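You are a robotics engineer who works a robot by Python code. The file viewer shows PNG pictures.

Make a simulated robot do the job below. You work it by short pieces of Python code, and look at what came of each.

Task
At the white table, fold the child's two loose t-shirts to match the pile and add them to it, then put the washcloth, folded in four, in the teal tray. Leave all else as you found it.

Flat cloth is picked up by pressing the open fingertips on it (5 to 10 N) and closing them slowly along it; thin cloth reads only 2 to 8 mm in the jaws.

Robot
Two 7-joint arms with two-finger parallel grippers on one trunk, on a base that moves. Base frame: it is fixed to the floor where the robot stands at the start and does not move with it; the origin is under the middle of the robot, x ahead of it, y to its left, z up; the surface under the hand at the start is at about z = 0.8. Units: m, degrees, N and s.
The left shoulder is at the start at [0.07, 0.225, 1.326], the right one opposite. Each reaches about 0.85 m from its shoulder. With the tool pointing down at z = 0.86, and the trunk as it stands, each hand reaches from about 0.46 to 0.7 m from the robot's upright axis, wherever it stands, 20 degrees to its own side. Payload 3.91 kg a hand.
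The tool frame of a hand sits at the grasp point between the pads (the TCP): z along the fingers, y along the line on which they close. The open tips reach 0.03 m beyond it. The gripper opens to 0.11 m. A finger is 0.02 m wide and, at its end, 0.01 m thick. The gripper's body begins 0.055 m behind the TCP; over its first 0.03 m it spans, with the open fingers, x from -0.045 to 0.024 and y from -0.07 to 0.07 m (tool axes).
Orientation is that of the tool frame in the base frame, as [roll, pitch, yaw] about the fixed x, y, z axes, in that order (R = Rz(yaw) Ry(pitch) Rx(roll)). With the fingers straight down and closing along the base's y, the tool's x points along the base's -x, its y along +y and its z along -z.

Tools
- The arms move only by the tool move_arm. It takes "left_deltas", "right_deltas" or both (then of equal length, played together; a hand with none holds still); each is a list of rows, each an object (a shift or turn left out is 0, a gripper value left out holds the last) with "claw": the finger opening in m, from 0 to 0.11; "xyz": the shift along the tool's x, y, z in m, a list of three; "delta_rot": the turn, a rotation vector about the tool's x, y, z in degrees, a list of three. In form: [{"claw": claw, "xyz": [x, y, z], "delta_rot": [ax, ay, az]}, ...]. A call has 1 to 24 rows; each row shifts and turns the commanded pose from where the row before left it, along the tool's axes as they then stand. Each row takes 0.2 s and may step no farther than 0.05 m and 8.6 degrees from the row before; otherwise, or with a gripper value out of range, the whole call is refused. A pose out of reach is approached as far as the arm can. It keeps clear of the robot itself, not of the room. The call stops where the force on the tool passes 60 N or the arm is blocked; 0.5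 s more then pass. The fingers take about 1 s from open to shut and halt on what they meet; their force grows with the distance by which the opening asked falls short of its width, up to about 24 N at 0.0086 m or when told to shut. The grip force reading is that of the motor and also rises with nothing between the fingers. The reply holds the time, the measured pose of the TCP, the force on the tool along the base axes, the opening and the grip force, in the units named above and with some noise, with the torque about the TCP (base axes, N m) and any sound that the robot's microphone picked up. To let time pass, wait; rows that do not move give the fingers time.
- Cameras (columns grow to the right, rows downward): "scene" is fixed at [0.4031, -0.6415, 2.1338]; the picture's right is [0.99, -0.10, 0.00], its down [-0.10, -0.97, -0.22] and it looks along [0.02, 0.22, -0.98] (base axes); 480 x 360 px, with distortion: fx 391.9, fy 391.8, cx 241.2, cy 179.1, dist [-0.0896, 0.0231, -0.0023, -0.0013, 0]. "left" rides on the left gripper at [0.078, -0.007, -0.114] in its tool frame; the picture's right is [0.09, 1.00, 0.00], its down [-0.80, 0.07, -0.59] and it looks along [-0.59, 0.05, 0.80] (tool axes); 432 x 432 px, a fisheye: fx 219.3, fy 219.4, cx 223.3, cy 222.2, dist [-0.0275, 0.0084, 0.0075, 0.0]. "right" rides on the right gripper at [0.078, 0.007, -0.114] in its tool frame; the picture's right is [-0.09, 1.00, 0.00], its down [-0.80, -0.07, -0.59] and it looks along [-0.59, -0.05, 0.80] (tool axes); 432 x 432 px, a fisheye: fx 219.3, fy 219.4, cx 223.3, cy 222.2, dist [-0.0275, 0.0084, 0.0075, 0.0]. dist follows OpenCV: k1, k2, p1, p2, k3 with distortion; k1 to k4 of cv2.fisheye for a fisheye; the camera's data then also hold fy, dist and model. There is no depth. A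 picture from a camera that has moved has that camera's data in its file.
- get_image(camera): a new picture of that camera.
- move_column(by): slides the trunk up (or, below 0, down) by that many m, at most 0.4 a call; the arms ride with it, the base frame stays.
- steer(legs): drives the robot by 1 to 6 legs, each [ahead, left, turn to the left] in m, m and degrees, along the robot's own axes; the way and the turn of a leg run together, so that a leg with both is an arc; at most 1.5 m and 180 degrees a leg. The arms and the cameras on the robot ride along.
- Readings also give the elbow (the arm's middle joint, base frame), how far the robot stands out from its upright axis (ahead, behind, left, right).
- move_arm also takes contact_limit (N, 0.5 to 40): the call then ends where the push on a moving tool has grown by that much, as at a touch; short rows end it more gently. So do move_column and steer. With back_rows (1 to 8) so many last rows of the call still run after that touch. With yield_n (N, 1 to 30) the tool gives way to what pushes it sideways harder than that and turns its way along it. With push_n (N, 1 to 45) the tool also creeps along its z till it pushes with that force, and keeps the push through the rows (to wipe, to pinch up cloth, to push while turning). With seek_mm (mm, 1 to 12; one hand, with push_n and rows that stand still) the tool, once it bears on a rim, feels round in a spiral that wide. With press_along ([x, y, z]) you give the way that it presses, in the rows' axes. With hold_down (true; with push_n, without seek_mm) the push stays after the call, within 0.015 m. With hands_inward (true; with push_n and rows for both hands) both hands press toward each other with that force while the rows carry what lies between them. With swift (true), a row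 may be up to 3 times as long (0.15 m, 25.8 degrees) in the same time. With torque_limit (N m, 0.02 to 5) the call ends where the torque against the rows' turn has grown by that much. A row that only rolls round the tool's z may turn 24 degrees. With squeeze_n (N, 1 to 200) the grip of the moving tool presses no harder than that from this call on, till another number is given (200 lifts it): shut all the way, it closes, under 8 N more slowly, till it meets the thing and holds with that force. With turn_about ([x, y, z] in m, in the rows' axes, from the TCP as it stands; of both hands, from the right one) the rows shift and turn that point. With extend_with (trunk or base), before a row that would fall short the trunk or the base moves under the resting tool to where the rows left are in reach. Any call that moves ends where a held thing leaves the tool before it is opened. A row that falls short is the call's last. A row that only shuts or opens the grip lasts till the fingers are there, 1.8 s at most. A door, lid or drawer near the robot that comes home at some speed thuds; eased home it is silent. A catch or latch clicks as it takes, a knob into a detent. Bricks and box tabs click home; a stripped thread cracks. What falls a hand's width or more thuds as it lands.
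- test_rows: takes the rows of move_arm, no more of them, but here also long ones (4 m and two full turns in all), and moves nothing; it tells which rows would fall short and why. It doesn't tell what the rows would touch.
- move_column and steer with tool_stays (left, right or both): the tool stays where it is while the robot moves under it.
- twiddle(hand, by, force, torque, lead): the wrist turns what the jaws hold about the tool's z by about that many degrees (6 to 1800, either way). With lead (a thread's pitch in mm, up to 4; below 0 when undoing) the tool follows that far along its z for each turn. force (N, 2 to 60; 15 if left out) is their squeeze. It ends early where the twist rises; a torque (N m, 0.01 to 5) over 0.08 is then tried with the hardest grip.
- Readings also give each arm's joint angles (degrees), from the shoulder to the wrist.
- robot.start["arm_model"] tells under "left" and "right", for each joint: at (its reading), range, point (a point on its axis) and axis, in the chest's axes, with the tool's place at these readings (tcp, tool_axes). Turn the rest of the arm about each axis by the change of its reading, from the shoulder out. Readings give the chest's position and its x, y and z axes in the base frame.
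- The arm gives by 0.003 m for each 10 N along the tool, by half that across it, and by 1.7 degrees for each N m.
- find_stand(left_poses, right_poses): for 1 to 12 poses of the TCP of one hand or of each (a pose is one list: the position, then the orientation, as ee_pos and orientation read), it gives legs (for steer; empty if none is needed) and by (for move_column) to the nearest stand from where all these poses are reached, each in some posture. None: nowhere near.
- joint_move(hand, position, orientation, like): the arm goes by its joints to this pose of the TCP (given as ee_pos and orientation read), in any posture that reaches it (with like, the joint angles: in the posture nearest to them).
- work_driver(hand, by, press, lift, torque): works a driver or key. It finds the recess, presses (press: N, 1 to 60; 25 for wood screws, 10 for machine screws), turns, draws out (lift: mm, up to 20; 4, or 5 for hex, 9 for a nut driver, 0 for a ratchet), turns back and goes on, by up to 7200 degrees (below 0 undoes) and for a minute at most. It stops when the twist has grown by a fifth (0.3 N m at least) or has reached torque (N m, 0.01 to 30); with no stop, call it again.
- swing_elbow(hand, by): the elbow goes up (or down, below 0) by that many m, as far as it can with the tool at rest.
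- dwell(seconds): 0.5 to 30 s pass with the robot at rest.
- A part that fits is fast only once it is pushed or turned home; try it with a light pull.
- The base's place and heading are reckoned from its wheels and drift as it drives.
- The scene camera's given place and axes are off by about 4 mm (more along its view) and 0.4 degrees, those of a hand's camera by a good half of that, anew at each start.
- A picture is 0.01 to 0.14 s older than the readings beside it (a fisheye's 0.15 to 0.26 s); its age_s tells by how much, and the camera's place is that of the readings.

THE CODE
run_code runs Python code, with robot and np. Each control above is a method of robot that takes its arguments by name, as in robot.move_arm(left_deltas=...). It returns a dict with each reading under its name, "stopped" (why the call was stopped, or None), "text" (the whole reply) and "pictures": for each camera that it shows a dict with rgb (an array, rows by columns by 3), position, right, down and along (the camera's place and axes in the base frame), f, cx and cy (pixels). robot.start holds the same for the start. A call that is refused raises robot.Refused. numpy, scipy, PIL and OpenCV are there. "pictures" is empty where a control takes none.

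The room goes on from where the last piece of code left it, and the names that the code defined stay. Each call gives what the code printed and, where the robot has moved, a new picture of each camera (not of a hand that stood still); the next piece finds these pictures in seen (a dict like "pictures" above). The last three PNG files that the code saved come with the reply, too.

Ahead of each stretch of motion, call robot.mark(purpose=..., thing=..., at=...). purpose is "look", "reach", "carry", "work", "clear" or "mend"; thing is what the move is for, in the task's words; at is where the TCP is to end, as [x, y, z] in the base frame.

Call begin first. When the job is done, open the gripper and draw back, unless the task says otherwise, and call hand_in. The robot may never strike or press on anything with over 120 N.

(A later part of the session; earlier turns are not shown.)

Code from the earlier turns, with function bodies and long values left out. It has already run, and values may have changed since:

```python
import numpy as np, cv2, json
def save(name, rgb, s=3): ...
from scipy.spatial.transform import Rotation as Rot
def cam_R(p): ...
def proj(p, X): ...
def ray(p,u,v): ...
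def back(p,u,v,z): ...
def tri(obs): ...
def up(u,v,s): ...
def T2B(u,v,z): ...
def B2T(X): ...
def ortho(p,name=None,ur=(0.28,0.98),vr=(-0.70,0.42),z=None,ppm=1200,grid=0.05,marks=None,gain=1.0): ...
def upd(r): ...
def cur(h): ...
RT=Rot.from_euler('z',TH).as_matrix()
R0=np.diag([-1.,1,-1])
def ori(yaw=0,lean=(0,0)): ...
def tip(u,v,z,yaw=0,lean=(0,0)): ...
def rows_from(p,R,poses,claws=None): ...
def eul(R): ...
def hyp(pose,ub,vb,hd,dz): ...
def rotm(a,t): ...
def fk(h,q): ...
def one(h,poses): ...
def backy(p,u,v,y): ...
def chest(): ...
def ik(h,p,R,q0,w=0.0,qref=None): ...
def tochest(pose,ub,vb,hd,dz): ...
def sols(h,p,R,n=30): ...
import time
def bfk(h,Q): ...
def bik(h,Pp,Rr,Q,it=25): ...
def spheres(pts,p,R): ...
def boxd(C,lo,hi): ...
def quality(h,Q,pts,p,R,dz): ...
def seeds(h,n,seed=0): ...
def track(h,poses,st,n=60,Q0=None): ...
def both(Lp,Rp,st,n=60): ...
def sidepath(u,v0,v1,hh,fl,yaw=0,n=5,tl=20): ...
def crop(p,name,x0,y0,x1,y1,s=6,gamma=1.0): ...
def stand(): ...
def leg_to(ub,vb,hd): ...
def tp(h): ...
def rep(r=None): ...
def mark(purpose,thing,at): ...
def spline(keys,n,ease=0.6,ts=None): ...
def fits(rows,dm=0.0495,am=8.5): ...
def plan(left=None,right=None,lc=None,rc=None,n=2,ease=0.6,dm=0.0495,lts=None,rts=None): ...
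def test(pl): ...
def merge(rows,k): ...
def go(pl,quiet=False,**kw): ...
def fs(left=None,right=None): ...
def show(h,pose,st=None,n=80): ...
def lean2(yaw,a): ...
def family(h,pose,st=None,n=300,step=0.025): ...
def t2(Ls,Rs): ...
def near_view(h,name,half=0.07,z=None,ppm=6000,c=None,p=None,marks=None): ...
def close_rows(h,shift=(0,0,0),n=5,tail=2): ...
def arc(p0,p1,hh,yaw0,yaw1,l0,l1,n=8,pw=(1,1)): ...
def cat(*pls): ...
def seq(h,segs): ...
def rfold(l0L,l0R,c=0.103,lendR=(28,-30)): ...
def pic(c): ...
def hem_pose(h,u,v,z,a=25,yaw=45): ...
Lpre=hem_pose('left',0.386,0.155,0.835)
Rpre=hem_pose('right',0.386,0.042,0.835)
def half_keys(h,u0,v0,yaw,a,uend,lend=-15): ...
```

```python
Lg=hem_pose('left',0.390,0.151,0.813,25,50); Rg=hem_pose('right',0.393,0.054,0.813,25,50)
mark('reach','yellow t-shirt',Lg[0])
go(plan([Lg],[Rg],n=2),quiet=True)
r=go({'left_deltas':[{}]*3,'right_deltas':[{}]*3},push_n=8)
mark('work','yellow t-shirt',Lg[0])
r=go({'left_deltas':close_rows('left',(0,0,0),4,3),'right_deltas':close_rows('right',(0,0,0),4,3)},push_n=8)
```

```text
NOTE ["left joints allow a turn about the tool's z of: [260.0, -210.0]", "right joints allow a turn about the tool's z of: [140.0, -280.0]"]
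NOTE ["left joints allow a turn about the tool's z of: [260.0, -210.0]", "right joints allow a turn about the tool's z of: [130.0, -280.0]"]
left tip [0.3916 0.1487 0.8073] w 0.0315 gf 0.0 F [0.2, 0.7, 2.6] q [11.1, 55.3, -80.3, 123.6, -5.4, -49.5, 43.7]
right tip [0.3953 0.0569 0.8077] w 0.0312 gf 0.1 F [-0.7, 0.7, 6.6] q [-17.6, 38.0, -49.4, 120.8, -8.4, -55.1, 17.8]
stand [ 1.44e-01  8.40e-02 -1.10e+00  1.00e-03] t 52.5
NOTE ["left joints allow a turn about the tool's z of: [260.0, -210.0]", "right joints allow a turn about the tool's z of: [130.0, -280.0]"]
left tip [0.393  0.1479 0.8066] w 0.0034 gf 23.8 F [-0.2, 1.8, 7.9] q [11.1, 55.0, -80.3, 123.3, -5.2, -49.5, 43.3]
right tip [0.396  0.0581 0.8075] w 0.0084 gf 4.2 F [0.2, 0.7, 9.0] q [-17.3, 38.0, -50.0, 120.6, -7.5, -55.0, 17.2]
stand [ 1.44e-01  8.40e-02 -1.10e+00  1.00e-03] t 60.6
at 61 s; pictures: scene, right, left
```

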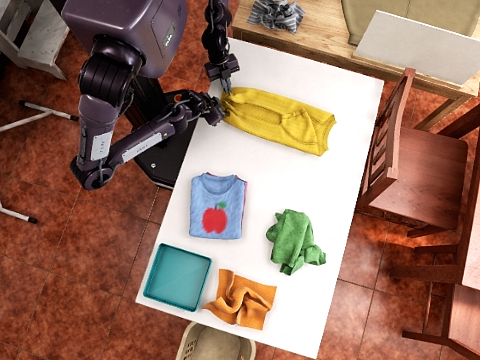

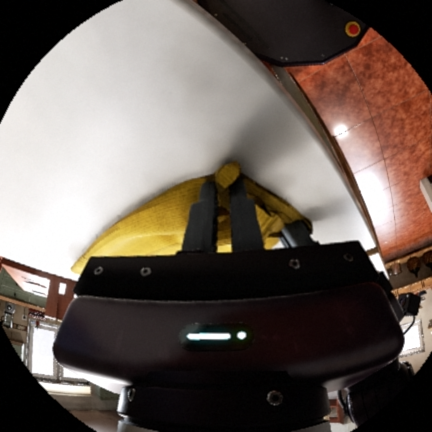

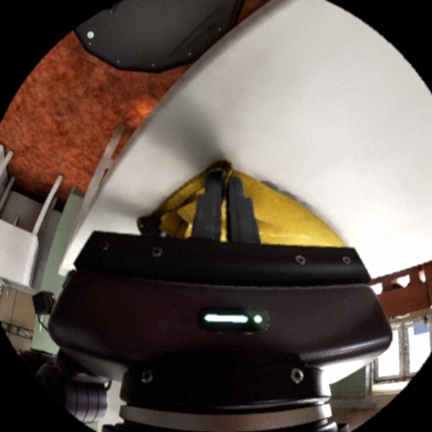

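```python
def mask_pts(p,kind,ur=(0.30,0.96),vr=(-0.68,0.38),z=0.805,ppm=1000):
    raw=ortho(p,None,ur=ur,vr=vr,z=z,ppm=ppm,grid=0)
    hsv=cv2.cvtColor(raw,cv2.COLOR_RGB2HSV).astype(int); H,Sx,V=hsv[...,0],hsv[...,1],hsv[...,2]
    m={'yellow':(H>19)&(H<34)&(Sx>100),'green':(H>38)&(H<80)&(Sx>60),'orange':(H>8)&(H<20)&(Sx>100)}[kind]&(V>50)
    i,j=np.nonzero(m); return np.stack([ur[1]-(i+.5)/ppm,vr[1]-(j+.5)/ppm],1)
Y=mask_pts(seen['scene'],'yellow'); print('collar tips u',Y[:,0].max())
for u in (0.45,0.55,0.65,0.75):
    s=Y[abs(Y[:,0]-u)<0.003]; print(u,s[:,1].min().round(3),s[:,1].max().round(3))
du=Y[:,0].max()-0.808
Lk=half_keys('left',0.393,0.149,50,25,0.727+du/2); Rk=half_keys('right',0.396,0.053,50,25,0.727+du/2)
pl=plan(Lk,Rk,0.0,0.0,n=17,ease=0.5); t=test(pl); print(du,t)
if 'every' in t[1]:
    mark('work','yellow t-shirt',Lk[-1][0]); r=go(pl)
    ortho(pic('scene'),'o_scene.png',ur=(0.30,0.88),vr=(-0.22,0.32),z=0.805,ppm=1700);
```

```text
collar tips u 0.7985
0.45 0.026 0.184
0.55 0.014 0.19
0.65 -0.548 0.186
0.75 0.009 0.178
-0.009500000000000064 (17, 'every row is in reach')
NOTE ["left joints allow a turn about the tool's z of: [260.0, -110.0]", "right joints allow a turn about the tool's z of: [100.0, -260.0]"]
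left tip [0.7252 0.1469 0.8524] w 0.0034 gf 24.6 F [-1.4, 0.8, 1.3] q [74.0, -5.0, -130.2, 15.9, -60.6, 55.1, 55.7]
right tip [0.7253 0.0543 0.8509] w 0.0023 gf 18.5 F [0.7, -0.4, -0.5] q [72.9, -11.4, -143.5, 13.5, -45.4, 65.0, 72.4]
stand [ 1.44e-01  8.40e-02 -1.10e+00  1.00e-03] t 65.1
at 66 s; pictures: scene, right, left, o_scene.png
```

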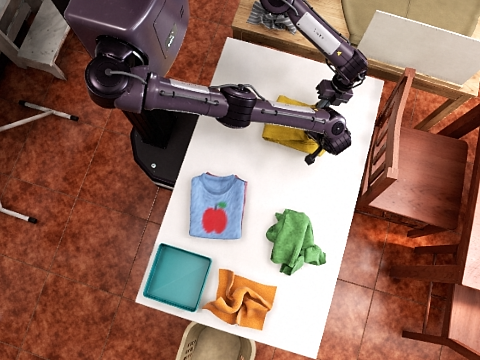

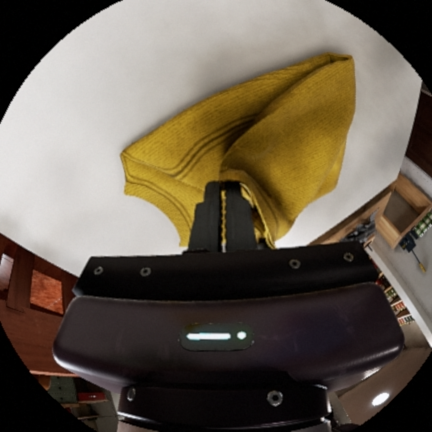

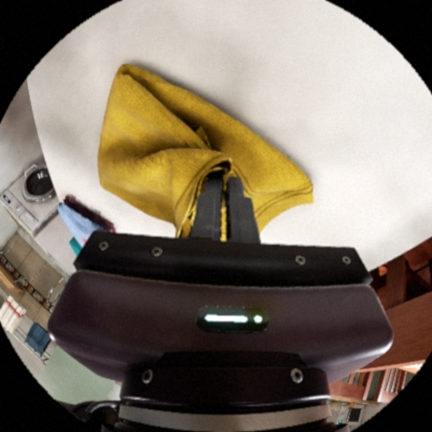

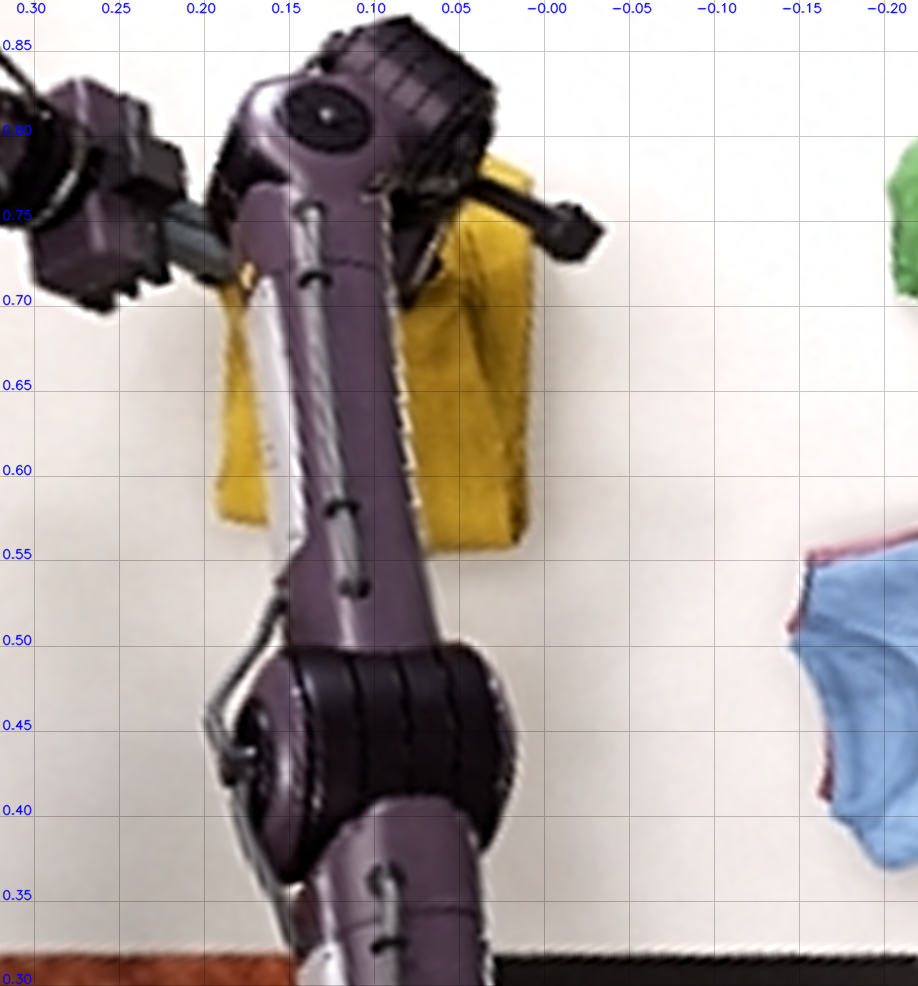

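```python
crop(seen['left'],'c1.png',80,50,330,260,4,0.8); crop(seen['right'],'c2.png',110,40,370,260,4,0.8)
a=ortho(seen['left'],'o_left.png',ur=(0.52,0.84),vr=(-0.04,0.24),z=0.805,ppm=2400)
```

```text
at 66 s; pictures: c1.png, c2.png, o_left.png
```

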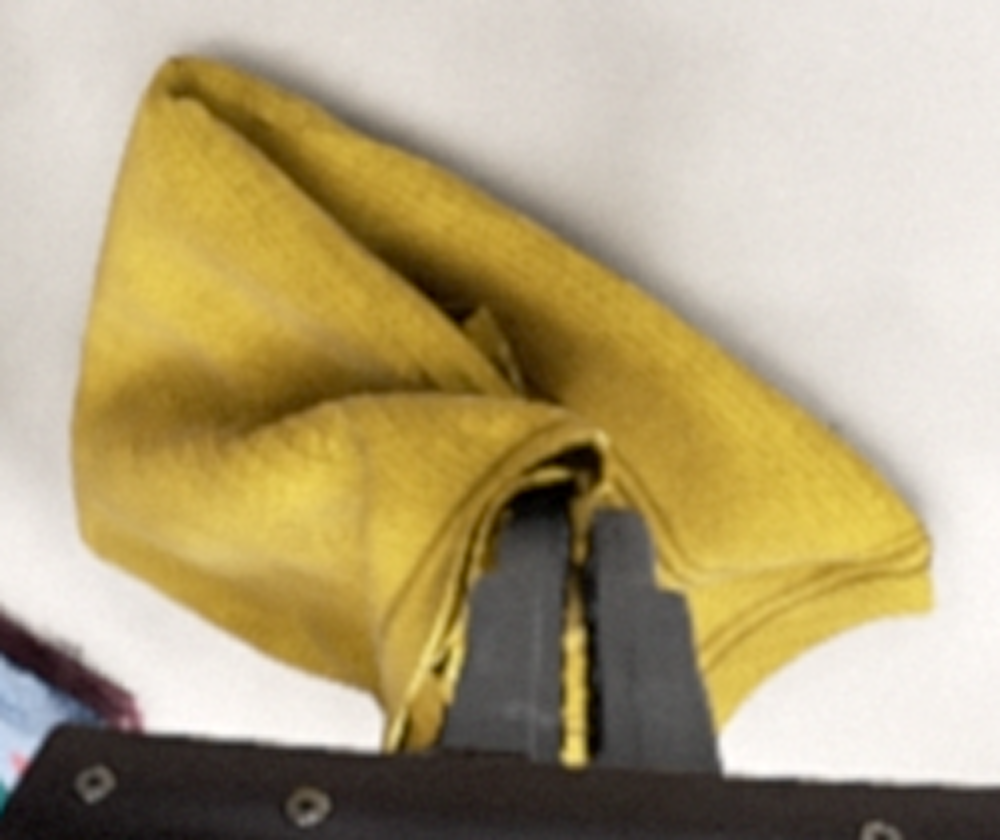

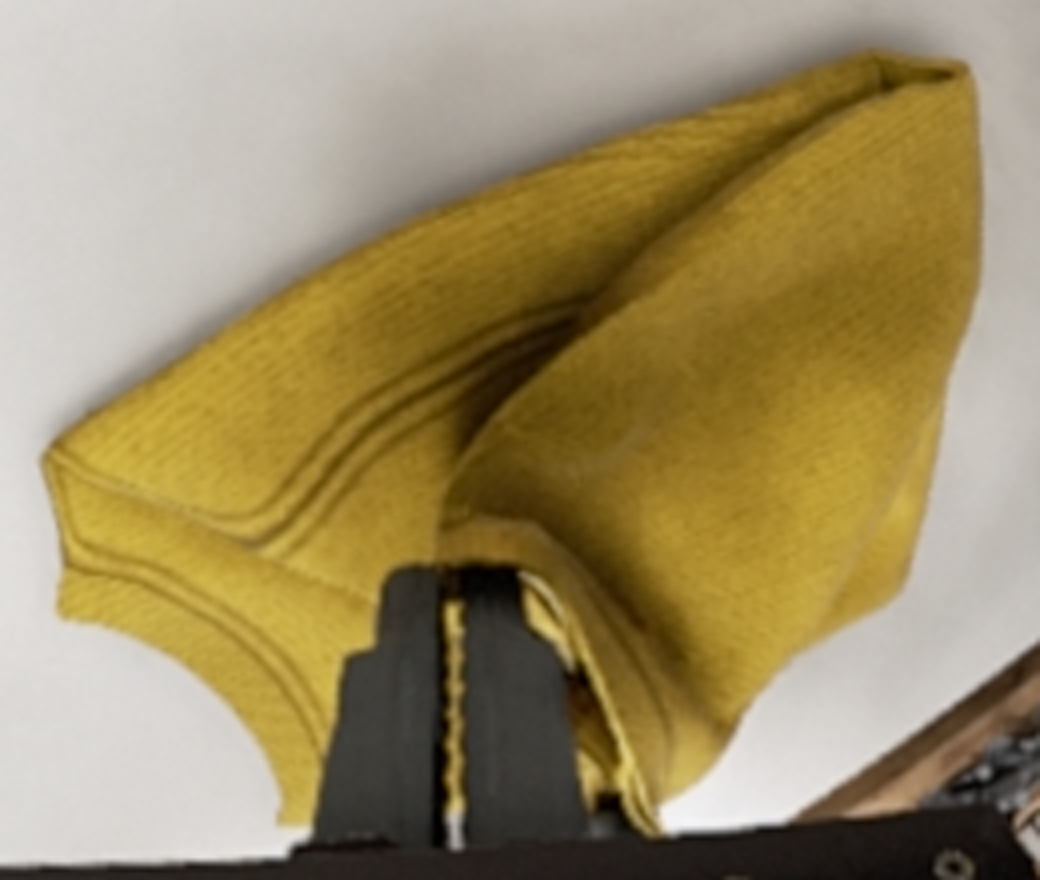

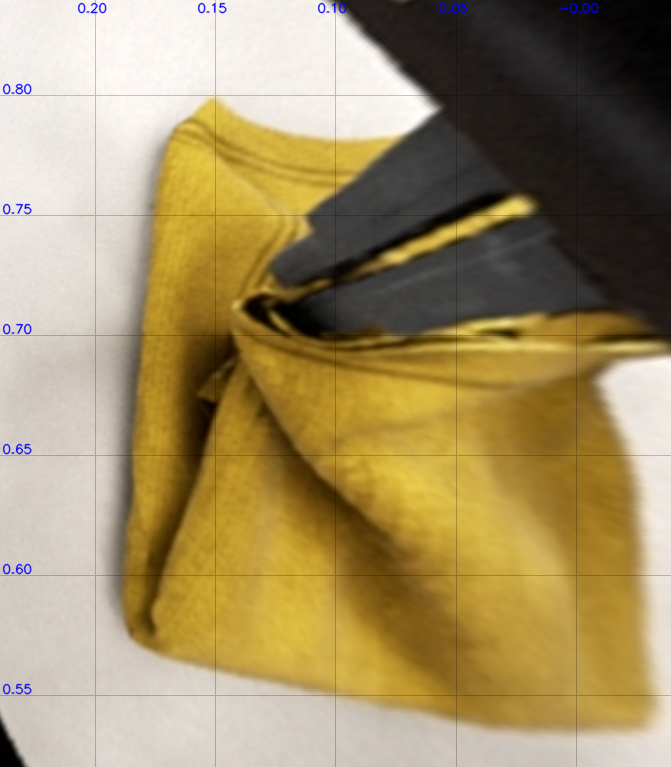

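```python
for lu in (-12,-8,-4,0):
    La=tip(0.748,0.163,0.842,-70,(lu,-20)); Ra=tip(0.760,0.036,0.842,70,(lu,20))
    pl=plan([La],[Ra],n=5); t=test(pl); print(lu,t)
    if 'every' in t[1]:
        mark('work','yellow t-shirt',La[0]); r=go(pl)
        ortho(pic('scene'),'o_scene.png',ur=(0.50,0.88),vr=(-0.1,0.3),z=0.805,ppm=1700);
        crop(pic('left'),'c1.png',80,50,330,260,4,0.8); crop(pic('right'),'c2.png',110,40,370,260,4,0.8)
        break
```

```text
-12 (5, 'right hand would fall short: row 3, 4 (row 3: joint 3 at its end (1 is at the shoulder); short by 0.01 m and 1.0 degrees; another posture of the arm reaches the last pose; with extend_with the robot looks for a place from which the rows are in reach)')
-8 (5, 'every row is in reach')
NOTE ["left joints allow a turn about the tool's z of: [260.0, -120.0]", "right joints allow a turn about the tool's z of: [100.0, -260.0]"]
left tip [0.7481 0.1622 0.8422] w 0.0034 gf 24.1 F [-0.6, -1.2, 0.3] q [74.5, 2.1, -118.1, 23.6, -58.5, 39.6, 53.2]
right tip [0.7565 0.0347 0.8436] w 0.0023 gf 18.7 F [-0.1, 1.7, -1.6] q [76.0, -5.0, -136.9, 22.5, -40.6, 52.4, 72.9]
stand [ 1.44e-01  8.40e-02 -1.10e+00  1.00e-03] t 68.0
at 71 s; pictures: scene, right, left, o_scene.png, c1.png, c2.png
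```

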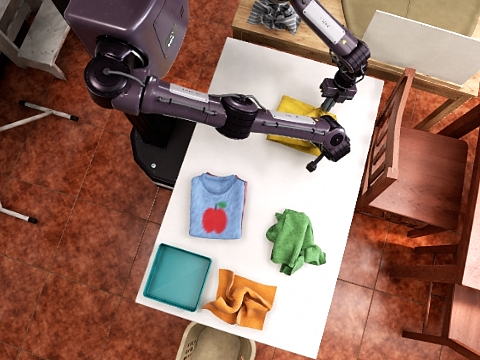

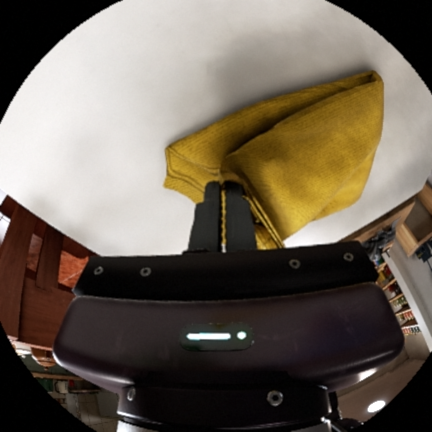

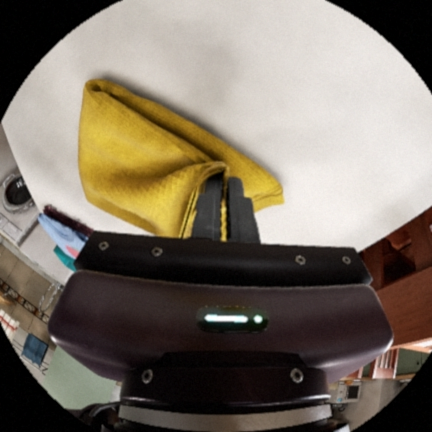

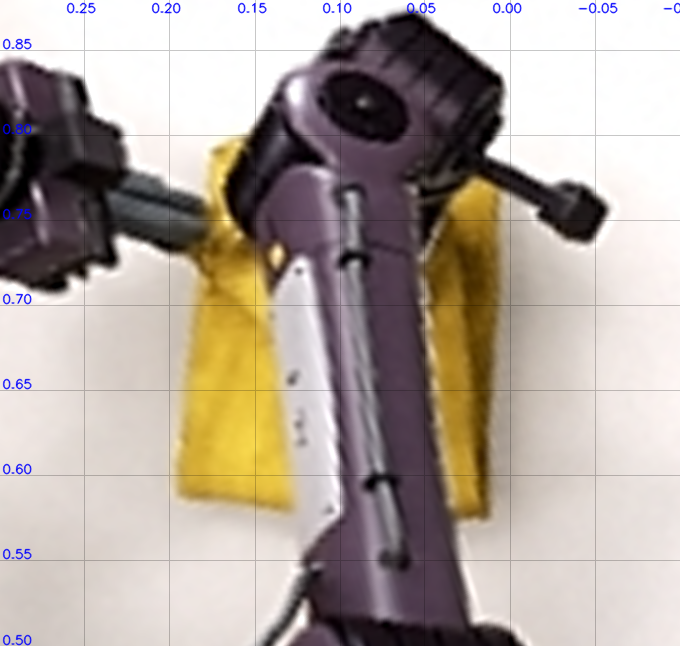

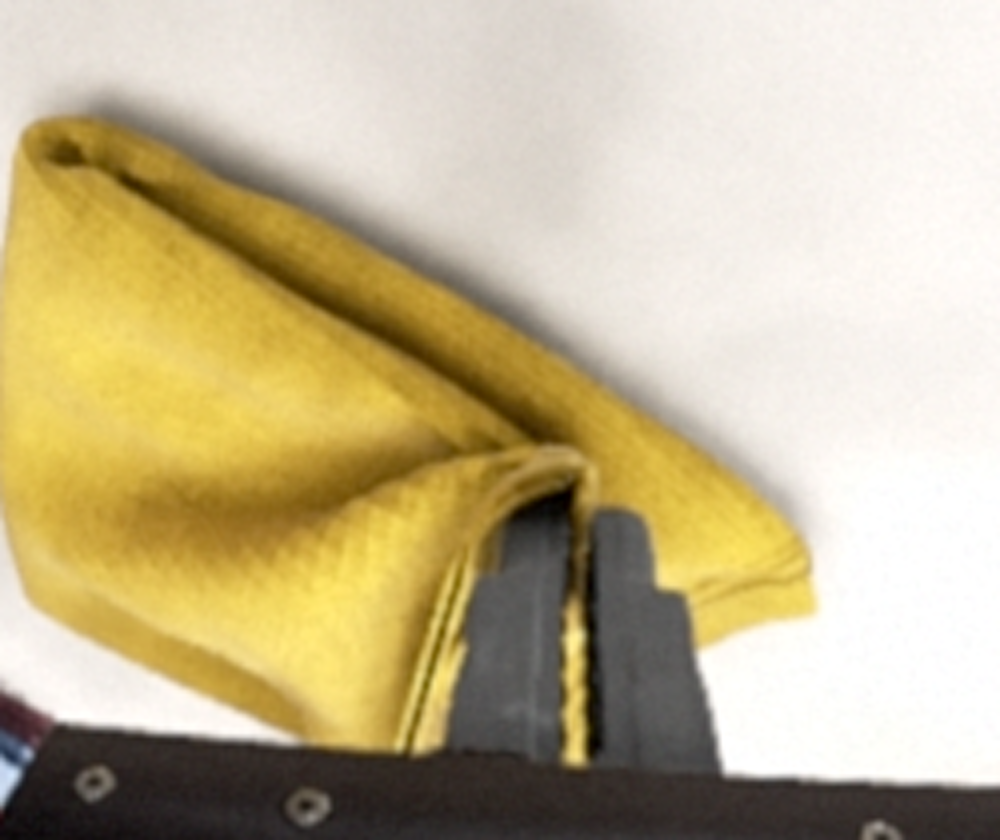

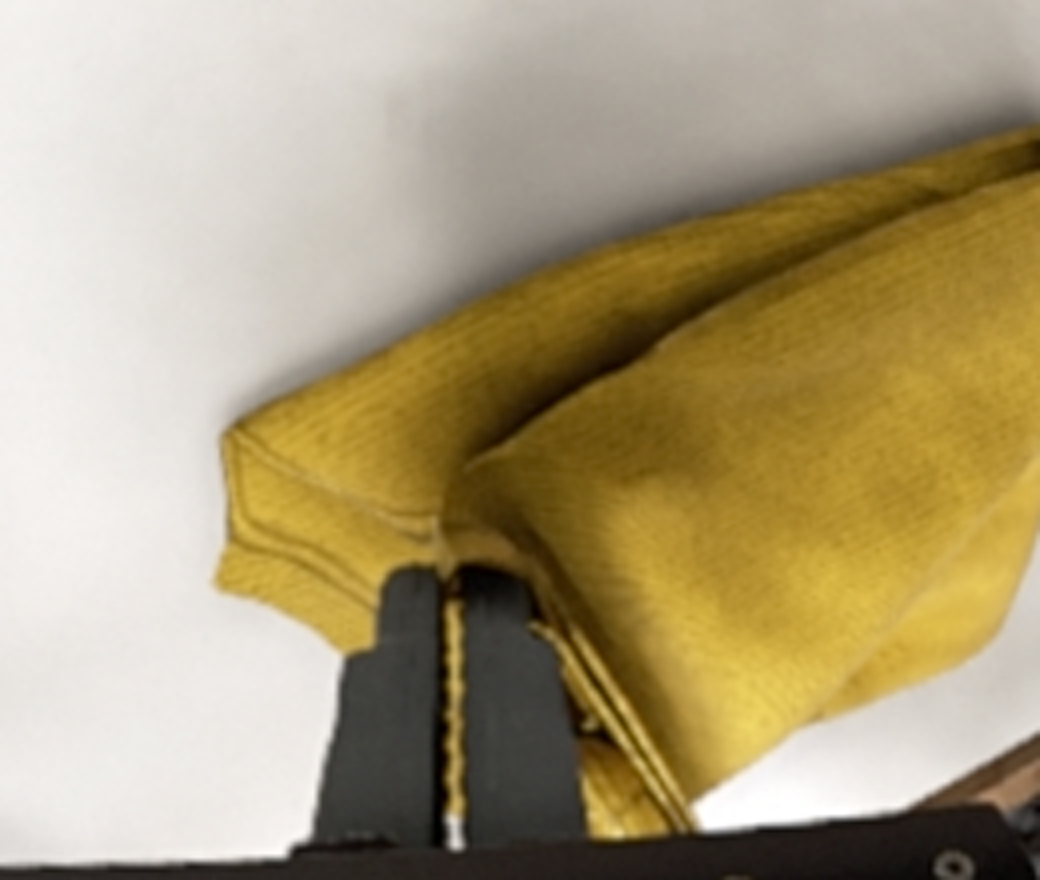

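```python
La=tip(0.757,0.168,0.836,-70,(-4,-20)); Ra=tip(0.765,0.030,0.836,70,(-3,20))
Lb=[tip(0.780,0.19,0.838,-70,(4,-22))]; Rb=[tip(0.785,0.008,0.838,70,(5,22))]
Lc=[tip(0.77,0.225,0.875,-70,(10,-22)),tip(0.69,0.235,0.90,-70,(15,-22))]; Rc=[tip(0.77,-0.03,0.875,70,(10,22)),tip(0.69,-0.045,0.90,70,(15,22))]
pl={'left_deltas':seq('left',[([La],4,0.02,0),(Lb,3,0.02,0),(Lc,6,0.02,0.3)]),'right_deltas':seq('right',[([Ra],4,0.02,0),(Rb,3,0.02,0),(Rc,6,0.02,0.3)])}
print([fits(v) for v in pl.values()]); t=test(pl); print(t)
if 'every' in t[1]:
    mark('clear','yellow t-shirt',Lc[-1][0]); r=go(pl)
    ortho(pic('scene'),'o_scene.png',ur=(0.50,0.88),vr=(-0.1,0.3),z=0.81,ppm=2000);
    crop(pic('left'),'c1.png',60,120,360,290,4,0.8); crop(pic('right'),'c2.png',90,120,390,290,4,0.8)
```

```text
[True, True]
(13, 'every row is in reach')
NOTE ["left joints allow a turn about the tool's z of: [250.0, -120.0]", "right joints allow a turn about the tool's z of: [120.0, -250.0]"]
left tip [0.6868 0.237  0.9015] w 0.0205 gf 0.1 F [-0.4, -0.1, 0.0] q [73.3, 52.3, -97.4, 95.2, -44.1, -4.9, 58.7]
right tip [ 0.6899 -0.0449  0.8998] w 0.0201 gf 0.0 F [-0.1, 1.6, -1.4] q [89.4, 42.1, -120.2, 93.6, -33.0, 0.4, 69.3]
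stand [ 0.144  0.084 -1.1   -0.002] t 78.3
at 78 s; pictures: scene, right, left, o_scene.png, c1.png, c2.png
```

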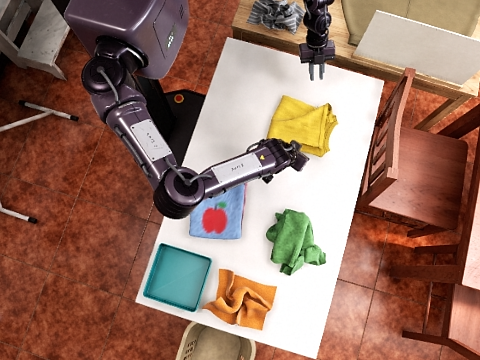

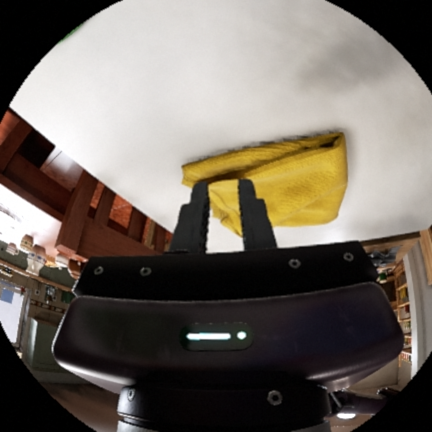

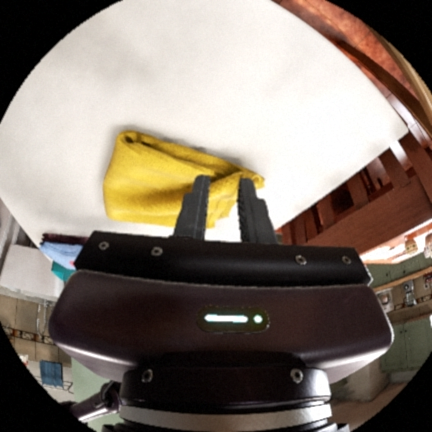

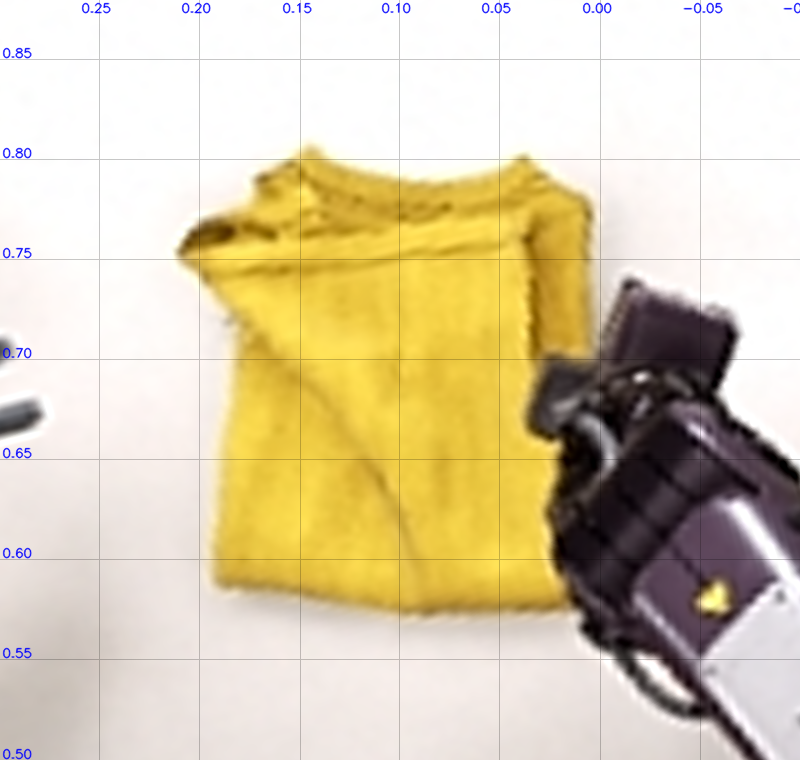

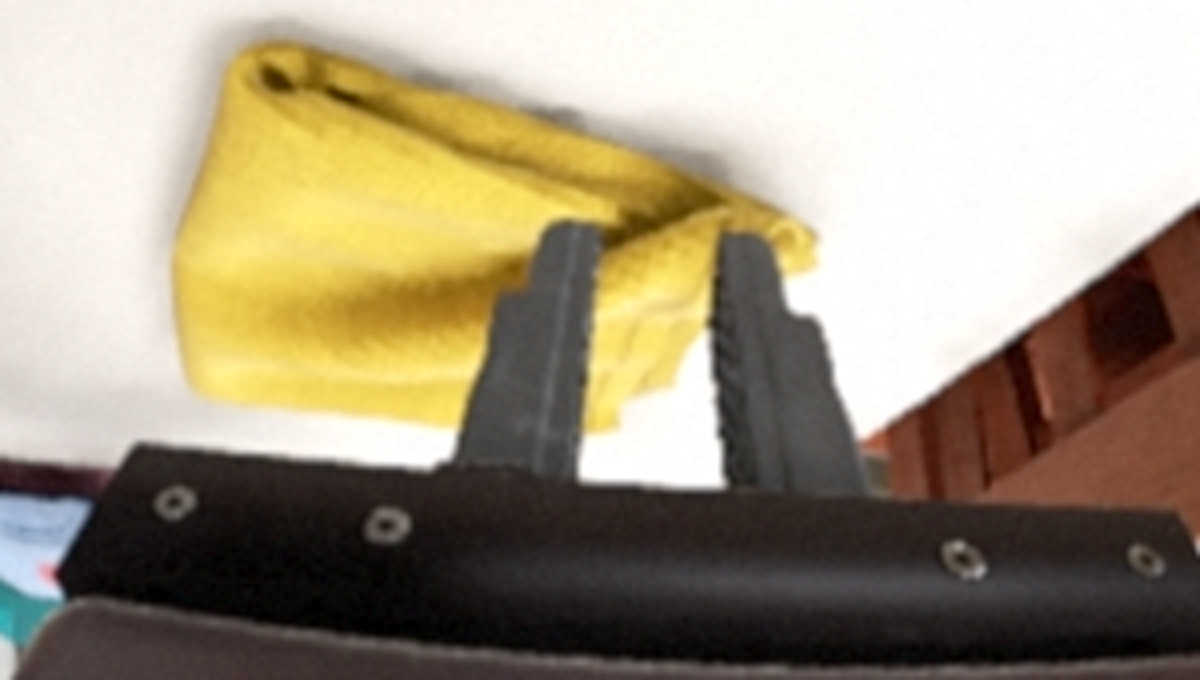

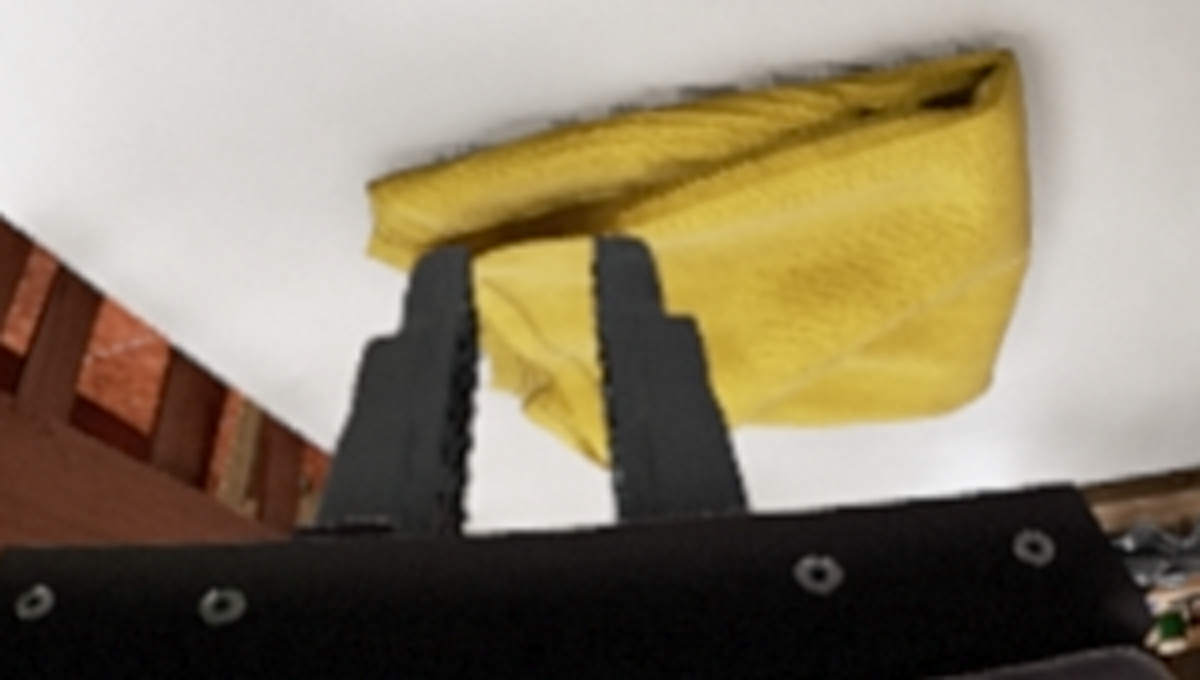

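```python
def pk(h,u,v,z,psi,beta,half=0.058,gam=18):
    """hand pose for a packet held at its edge: (u,v,z) mid of the tips, psi heading, beta fingers' lean along the heading"""
    s=1 if h=='left' else -1
    R=RT@Rot.from_euler('z',psi,degrees=True).as_matrix()@Rot.from_euler('y',-beta,degrees=True).as_matrix()@Rot.from_euler('x',-s*gam,degrees=True).as_matrix()@Rot.from_euler('z',-s*90,degrees=True).as_matrix()@R0
    a=np.radians(psi)
    return T2B(u-s*half*np.sin(a),v+s*half*np.cos(a),z)-0.03*R[:,2],R
PC=np.array([0.4835,-0.275]); PSI=-76.0; PD=np.array([np.cos(np.radians(PSI)),np.sin(np.radians(PSI))])
def lay_keys(h,top=0.835,Ls=0.205,gam=18):
    ks=[(-0.115,top+Ls+0.025,-25),(-0.085,top+Ls-0.015,-30),(-0.02,top+0.14,-33),(0.045,top+0.075,-35),(0.085,top+0.025,-35)]
    return [pk(h,*(PC+PD*d),z,PSI,b,gam=gam) for d,z,b in ks]
res=[]
for ub in (0.02,0.08,0.14):
  for vb,hd in ((-0.33,0),(-0.25,0),(-0.25,-20),(-0.17,-20),(-0.17,-40),(-0.10,-40),(-0.05,-55)):
    for dz in (0,0.08):
      st=(ub,vb,hd,dz); x=both(lay_keys('left'),lay_keys('right'),st,40); res.append((x[0],st,x[1:4],x[4],x[5]))
res.sort(key=lambda x:-x[0])
for x in res[:10]: print(round(x[0],1),x[1],np.round(x[2],3),x[3][0].round(0),x[4][0].round(0))
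```

```text
-6.9 (0.14, -0.17, -40, 0) [-6.856  6.953  0.087] [ 137.   46. -147.  126.  -71.   42.   29.] [ 108.    4. -104.  126.  -40.   -1.  163.]
-65.6 (0.14, -0.05, -55, 0) [-6.5645e+01  8.6260e+00  6.2000e-02] [ 134.   51. -145.  121.  -71.   43.   38.] [ 75.  11. -78. 114. -75.   1. 125.]
-71.7 (0.14, -0.25, -20, 0) [-71.707  -5.306   0.079] [ 120.   36. -128.  115.  -84.   38.   13.] [ 67.   3. -77. 126. -84. -28. 172.]
-80.8 (0.14, -0.17, -40, 0.08) [-8.0790e+01  1.4211e+01  5.8000e-02] [ 106.   54. -127.  118.  -80.   24.   25.] [ 60.   9. -86. 118. -70. -25. 136.]
-81.6 (0.14, -0.33, 0, 0) [-8.1570e+01 -3.5854e+01  7.2000e-02] [ 121.   15. -131.  102.  -82.   42.   -4.] [  16.    2.  -77.  129.   42. -104.   32.]
-82.4 (0.08, -0.17, -40, 0) [-82.422  10.397   0.084] [133. -23. 144. 117.  50.  52.  68.] [ 74.   1. -79. 110. -74. -11. 143.]
-90.6 (0.14, -0.25, -20, 0.08) [-9.0644e+01  1.0965e+01  6.6000e-02] [ 107.   35. -128.  110.  -79.   28.   14.] [ 56.   9. -85. 121. -73. -39. 156.]
-90.7 (0.14, -0.17, -20, 0) [-9.073e+01  5.348e+00  7.900e-02] [ 115.   23. -121.  105.  -83.   43.   18.] [ 71.  22. -76. 137. -78. -20. 167.]
-94.2 (0.14, -0.1, -40, 0) [-9.4201e+01  7.8400e+00  5.6000e-02] [ 133.   31. -145.  117.  -59.   49.   37.] [ 71.  19. -75. 127. -76.  -8. 142.]
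-94.7 (0.14, -0.05, -55, 0.08) [-9.4705e+01  1.1405e+01  5.6000e-02] [ 104.   58. -123.  114.  -79.   27.   34.] [ 66.  13. -85. 110. -70.  -8. 115.]
at 78 s; pictures: none, as the robot has not moved
```

```python
def lay_keys(h,top=0.835,Ls=0.205,gam=14,b0=-15,b1=-28):
    ks=[(-0.115,top+Ls+0.025),(-0.085,top+Ls-0.015),(-0.02,top+0.14),(0.045,top+0.075),(0.085,top+0.025)]
    return [pk(h,*(PC+PD*d),z,PSI,b0+(b1-b0)*min(1,i/3),gam=gam) for i,(d,z) in enumerate(ks)]
res=[]
for ub in (0.13,0.19):
  for vb,hd in ((-0.36,0),(-0.30,-15),(-0.30,-30),(-0.23,-30),(-0.23,-45),(-0.16,-45),(-0.16,-60),(-0.09,-60),(-0.09,-75)):
    for dz in (0,0.06):
      st=(ub,vb,hd,dz); x=both(lay_keys('left'),lay_keys('right'),st,40); res.append((x[0],st,x[1:4],x[4],x[5]))
res.sort(key=lambda x:-x[0])
for x in res[:12]: print(round(x[0],1),x[1],np.round(x[2],3),x[3][0].round(0),x[4][0].round(0))
```

```text
1.7 (0.13, -0.16, -45, 0) [1.702 3.906 0.074] [ 142.   68. -144.  134.  -82.   29.   27.] [ 83.  -7. -83. 114. -80.  -8. 152.]
1.4 (0.13, -0.16, -45, 0.06) [1.432 9.647 0.074] [ 115.   72. -127.  130.  -83.   16.   25.] [ 77.  -6. -91. 112. -74. -16. 146.]
0.8 (0.19, -0.09, -60, 0.06) [0.755 9.183 0.074] [ 131.   79. -144.  142.  -77.   14.   44.] [ 76.  -0. -91. 119. -75. -11. 133.]
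0.4 (0.13, -0.23, -30, 0.06) [0.401 6.178 0.074] [ 109.   60. -121.  125.  -84.   17.   16.] [ 75.  -8. -91. 113. -78. -23. 163.]
0.0 (0.13, -0.16, -60, 0.06) [ 0.     4.305 -0.005] [107. -22. 115. 140.  67.  17.  52.] [ 75. -18. -92. 102. -75. -13. 134.]
0.0 (0.13, -0.09, -60, 0) [0.    7.355 0.048] [140. -22. 134. 139.  49.  37.  63.] [ 86.  -8. -84. 108. -77.  -0. 133.]
0.0 (0.13, -0.09, -60, 0.06) [ 0.    10.561  0.074] [137.  -7. 147. 136.  30.  28.  59.] [ 78.  -7. -91. 105. -73.  -8. 127.]
-0.6 (0.13, -0.3, -30, 0.06) [ 0.151 -0.637  0.074] [ 131.   70. -147.  129.  -82.   15.    6.] [ 74. -21. -92. 101. -78. -24. 165.]
-2.1 (0.19, -0.16, -45, 0.06) [ 2.608 -2.094  0.074] [ 106.   71. -118.  140.  -81.   14.   38.] [ 75.  -3. -92. 124. -77. -20. 155.]
-3.1 (0.13, -0.23, -45, 0.06) [ 0.    -3.078  0.073] [136.  -9. 144. 139.  27.  26.  40.] [ 104.  -23. -104.  108.  -49.   -3.  165.]
-5.1 (0.13, -0.23, -30, 0) [ 1.378 -5.119  0.074] [ 129.   58. -132.  129.  -83.   29.   17.] [ 83.  -9. -83. 115. -83. -14. 170.]
-6.7 (0.13, -0.16, -60, 0) [-3.177e+00 -6.714e+00 -6.000e-03] [124. -23. 113. 144.  60.  33.  48.] [ 136.  -23. -106.  112.  -21.   18.  166.]
at 78 s; pictures: none, as the robot has not moved
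```

```python
def track(h,poses,st,n=60,Q0=None,opt=3):
    Q=seeds(h,n) if Q0 is None else np.atleast_2d(np.array(Q0,float)); n=len(Q); sc=np.full(n,99.); Qs=[];Cs=[]
    for i,ps in enumerate(poses):
        s_=st[i] if isinstance(st,list) else st
        p,R=tochest(ps,*s_); PP=np.tile(p,(n,1)); RR_=np.tile(R,(n,1,1))
        def ev(Qi,it):
            Qn,err,pts,pp,RR=bik(h,PP,RR_,Qi,it); ql,C,r=quality(h,Qn,pts,pp,RR,s_[3])
            return Qn,np.where(err>0.003,-err*1000,ql),C,r,pts,pp
        Qn,ql,C,r,pts,pp=ev(Q,30 if (i==0 and Q0 is None) else 10)
        for k in range(opt):
            _,_,pts,axs=bfk(h,Qn); pp=bfk(h,Qn)[0]
            J=np.concatenate([np.cross(axs,pp[:,None]-pts),axs],2).transpose(0,2,1); nv=np.linalg.svd(J)[2][:,-1]
            base=Qn.copy()
            for sg in(1,-1):
                Q2,q2,C2,_,_,_=ev(base+sg*12*nv,3); b=q2>ql
                Qn=np.where(b[:,None],Q2,Qn); C=np.where(b[:,None,None],C2,C); ql=np.where(b,q2,ql)
        if i: ql=np.where(np.abs(Qn-Q).max(1)>75,-50,ql)
        sc=np.minimum(sc,ql); Q=Qn; Qs.append(Q); Cs.append(C)
    return sc,np.stack(Qs,1),np.stack(Cs,1),r
def lay_keys(h,top=0.835,Ls=0.205,gam=16,bs=(20,12,-3,-18,-28)):
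    ks=[(-0.115,top+Ls+0.025),(-0.085,top+Ls-0.015),(-0.02,top+0.14),(0.045,top+0.075),(0.085,top+0.025)]
    return [pk(h,*(PC+PD*d),z,PSI,b,gam=gam) for b,(d,z) in zip(bs,ks)]
res=[];t0=time.time()
for ub in (0.06,0.12,0.18):
  for vb,hd in ((-0.30,0),(-0.25,-15),(-0.23,-30),(-0.16,-30),(-0.16,-45),(-0.09,-45),(-0.09,-60)):
    for dz in (0,0.07):
      st=(ub,vb,hd,dz); x=both(lay_keys('left'),lay_keys('right'),st,24); res.append((x[0],st,x[1:4],x[4],x[5]))
res.sort(key=lambda x:-x[0])
for x in res[:12]: print(round(x[0],1),x[1],np.round(x[2],3),x[3][0].round(0),x[4][0].round(0))
print(time.time()-t0)
```

```text
-12.1 (0.18, -0.09, -45, 0.07) [-11.365 -12.089   0.065] [-25.  59.  17. 144. -84. -12.   5.] [  16.    8.  -83.  127.  -19. -115.   39.]
-13.7 (0.12, -0.16, -45, 0.07) [  5.373 -13.678   0.081] [ 119.  120. -126.  139.  -78.    2.  -13.] [  15.  -10.  -83.  108.  -26. -115.   45.]
-25.3 (0.12, -0.09, -45, 0) [-25.333  -7.901   0.071] [ 148.  104. -141.  141.  -81.   10.   11.] [113. -23. -94. 115. -84.  -6. 167.]
-26.8 (0.18, -0.16, -45, 0.07) [-26.82  -19.957   0.081] [ 126.  130. -134.  144.  -84.   -4.  -13.] [  24.   -2.  -98.  119.   -2. -115.   39.]
-27.9 (0.12, -0.23, -30, 0.07) [ -6.302 -27.854   0.078] [ 120.  102. -131.  132.  -71.    8.  -17.] [  24.  -12.  -91.  103.   -2. -115.   45.]
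-28.7 (0.18, -0.16, -30, 0.07) [-19.068 -28.651   0.07 ] [ -6.  72.  -5. 141. -77.  -4.  -1.] [-58. -23. -79. 119.  84.  -8. -99.]
-29.2 (0.12, -0.09, -60, 0.07) [  1.919 -29.172   0.081] [ 117.  136. -120.  142.  -81.   -2.   -9.] [  26.   -7.  -92.  111.    6. -108.   12.]
-41.2 (0.06, -0.16, -45, 0) [ -5.786 -41.172   0.081] [ 70. 111. -73. 133. -66.  22.  -6.] [  24.  -19.  -80.  103.  -10. -115.   28.]
-41.6 (0.06, -0.09, -60, 0.07) [-27.155 -41.59    0.081] [ 81. 122. -99. 133. -57.  10.  -9.] [  25.  -16.  -87.   98.    6. -104.    8.]
-45.0 (0.12, -0.09, -45, 0.07) [-4.5044e+01 -2.1558e+01  2.0000e-03] [ -20.  -23.   18.  141.   22. -115. -168.] [  98.  -23. -104.  111.  -84.  -20.  164.]
-46.3 (0.18, -0.09, -45, 0) [-46.28  -32.918   0.081] [-11.  74.  17. 144. -84.   7.  17.] [115. -22. -92. 124. -84.  -3. 172.]
-50.2 (0.18, -0.23, -30, 0.07) [  0.938 -50.235   0.081] [ 128.  115. -138.  143.  -80.    1.  -16.] [-59. -23. -83. 108.  84.  -5. -89.]
6.314800500869751
at 78 s; pictures: none, as the robot has not moved
```

```python
res=[];t0=time.time()
for b in (-10,-22,-32):
 for ub in (0.08,0.13,0.18):
  for vb,hd in ((-0.34,0),(-0.28,-15),(-0.23,-30),(-0.16,-30),(-0.2,-45),(-0.13,-45),(-0.13,-60),(-0.06,-60)):
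    for dz in (0,0.07):
      st=(ub,vb,hd,dz); x=both(lay_keys('left',bs=[b]*5),lay_keys('right',bs=[b]*5),st,20); res.append((x[0],st,x[1:4],x[4],x[5],b))
res.sort(key=lambda x:-x[0])
for x in res[:14]: print(round(x[0],1),x[5],x[1],np.round(x[2],3),x[3][0].round(0),x[4][0].round(0))
print(time.time()-t0)
```

```text
12.7 -22 (0.18, -0.13, -45, 0.07) [12.715 17.942  0.081] [ 114.   54. -132.  129.  -71.   24.   40.] [  82.   10. -100.  126.  -57.  -13.  144.]
12.3 -10 (0.08, -0.16, -30, 0.07) [12.271 12.685  0.081] [ 111.   47. -128.  110.  -72.   24.   13.] [  95.   -1. -103.  114.  -61.  -13.  159.]
9.5 -10 (0.08, -0.16, -30, 0) [10.848  9.458  0.081] [ 129.   45. -136.  114.  -70.   36.   16.] [ 97.   1. -91. 116. -71.  -6. 163.]
9.3 -10 (0.08, -0.06, -60, 0) [ 9.277 10.185  0.057] [138. -12. 132. 128.  50.  38.  63.] [ 117.  -13. -105.  103.  -44.   16.  141.]
9.0 -22 (0.18, -0.16, -30, 0.07) [ 8.973 11.951  0.081] [ 116.   33. -133.  121.  -64.   30.   36.] [ 69.  17. -92. 132. -69. -27. 155.]
9.0 -10 (0.13, -0.13, -45, 0.07) [ 8.958 12.664  0.081] [ 122.   68. -138.  129.  -71.   17.   26.] [ 109.  -10. -111.  118.  -45.   -5.  159.]
8.8 -32 (0.18, -0.13, -45, 0) [ 8.798 12.804  0.081] [ 127.   43. -136.  127.  -74.   44.   42.] [ 106.   15. -108.  131.  -34.    6.  153.]
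8.5 -22 (0.18, -0.06, -60, 0.07) [ 8.514 24.884  0.081] [ 113.   68. -130.  130.  -75.   21.   44.] [ 104.    2. -115.  119.  -35.    7.  135.]
8.3 -10 (0.08, -0.23, -30, 0.07) [ 8.252 10.09   0.081] [ 121.   58. -139.  116.  -72.   22.    6.] [ 87. -13. -98. 104. -69. -17. 161.]
8.2 -10 (0.08, -0.13, -45, 0.07) [8.19  9.958 0.081] [ 123.   67. -139.  119.  -74.   20.   17.] [ 108.  -13. -111.  108.  -44.   -0.  154.]
7.8 -10 (0.08, -0.06, -60, 0.07) [10.201  7.8    0.079] [125.  -9. 135. 124.  50.  27.  63.] [ 105.  -15. -110.  100.  -45.    7.  135.]
7.8 -10 (0.13, -0.16, -30, 0.07) [14.954  7.78   0.081] [ 116.   47. -132.  121.  -65.   23.   23.] [ 80.   2. -94. 121. -76. -24. 162.]
7.6 -22 (0.13, -0.13, -45, 0.07) [ 7.614 22.243  0.081] [ 119.   53. -139.  121.  -71.   27.   30.] [ 103.   -0. -114.  118.  -36.   -1.  150.]
7.1 -22 (0.13, -0.16, -30, 0) [ 7.107 11.319  0.081] [ 129.   32. -137.  117.  -68.   43.   27.] [ 85.  14. -86. 128. -69. -10. 161.]
22.508381843566895
at 78 s; pictures: none, as the robot has not moved
```

```python
def pk2(*a,**k): return [pk('left',*a,**k)],[pk('right',*a,**k)]
Lp_,Rp_=pk2(0.585,0.102,0.845,-4,30)
Lg_,Rg_=pk2(0.592,0.102,0.818,-4,30)
lift=[(0.61,0.105,0.90,-4,15),(0.58,0.13,0.99,-10,-2),(0.48,0.20,1.06,-25,-15)]
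print(t2(Lp_+Lg_+[pk('left',*k) for k in lift],Rp_+Rg_+[pk('right',*k) for k in lift]))
pl=plan([tip(0.62,0.20,0.885,-82,(24,-20))]+Lp_,[tip(0.62,0.0,0.885,82,(24,20))]+Rp_,0.038,0.038,n=7); t=test(pl); print(t)
if 'every' in t[1]:
    mark('reach','yellow t-shirt',Lp_[0][0]); r=go(pl)
    near_view('left','nl.png',z=0.81,p=pic('left')); near_view('right','nr.png',z=0.81,p=pic('right'))
```

```text
every row is in reach
(7, 'every row is in reach')
NOTE ["left joints allow a turn about the tool's z of: [220.0, -240.0]", "right joints allow a turn about the tool's z of: [250.0, -240.0]"]
left tip [0.5895 0.1609 0.8448] w 0.0384 gf 0.1 F [-0.3, 2.1, -0.1] q [63.2, 49.4, -111.1, 111.4, -14.0, -36.2, 24.5]
right tip [0.5813 0.0447 0.845 ] w 0.0384 gf 0.0 F [0.1, -0.4, -1.5] q [76.5, 33.0, -126.5, 110.0, -15.1, -43.6, 49.3]
stand [ 0.144  0.084 -1.1    0.   ] t 80.7
at 81 s; pictures: scene, right, left, nl.png, nr.png
```

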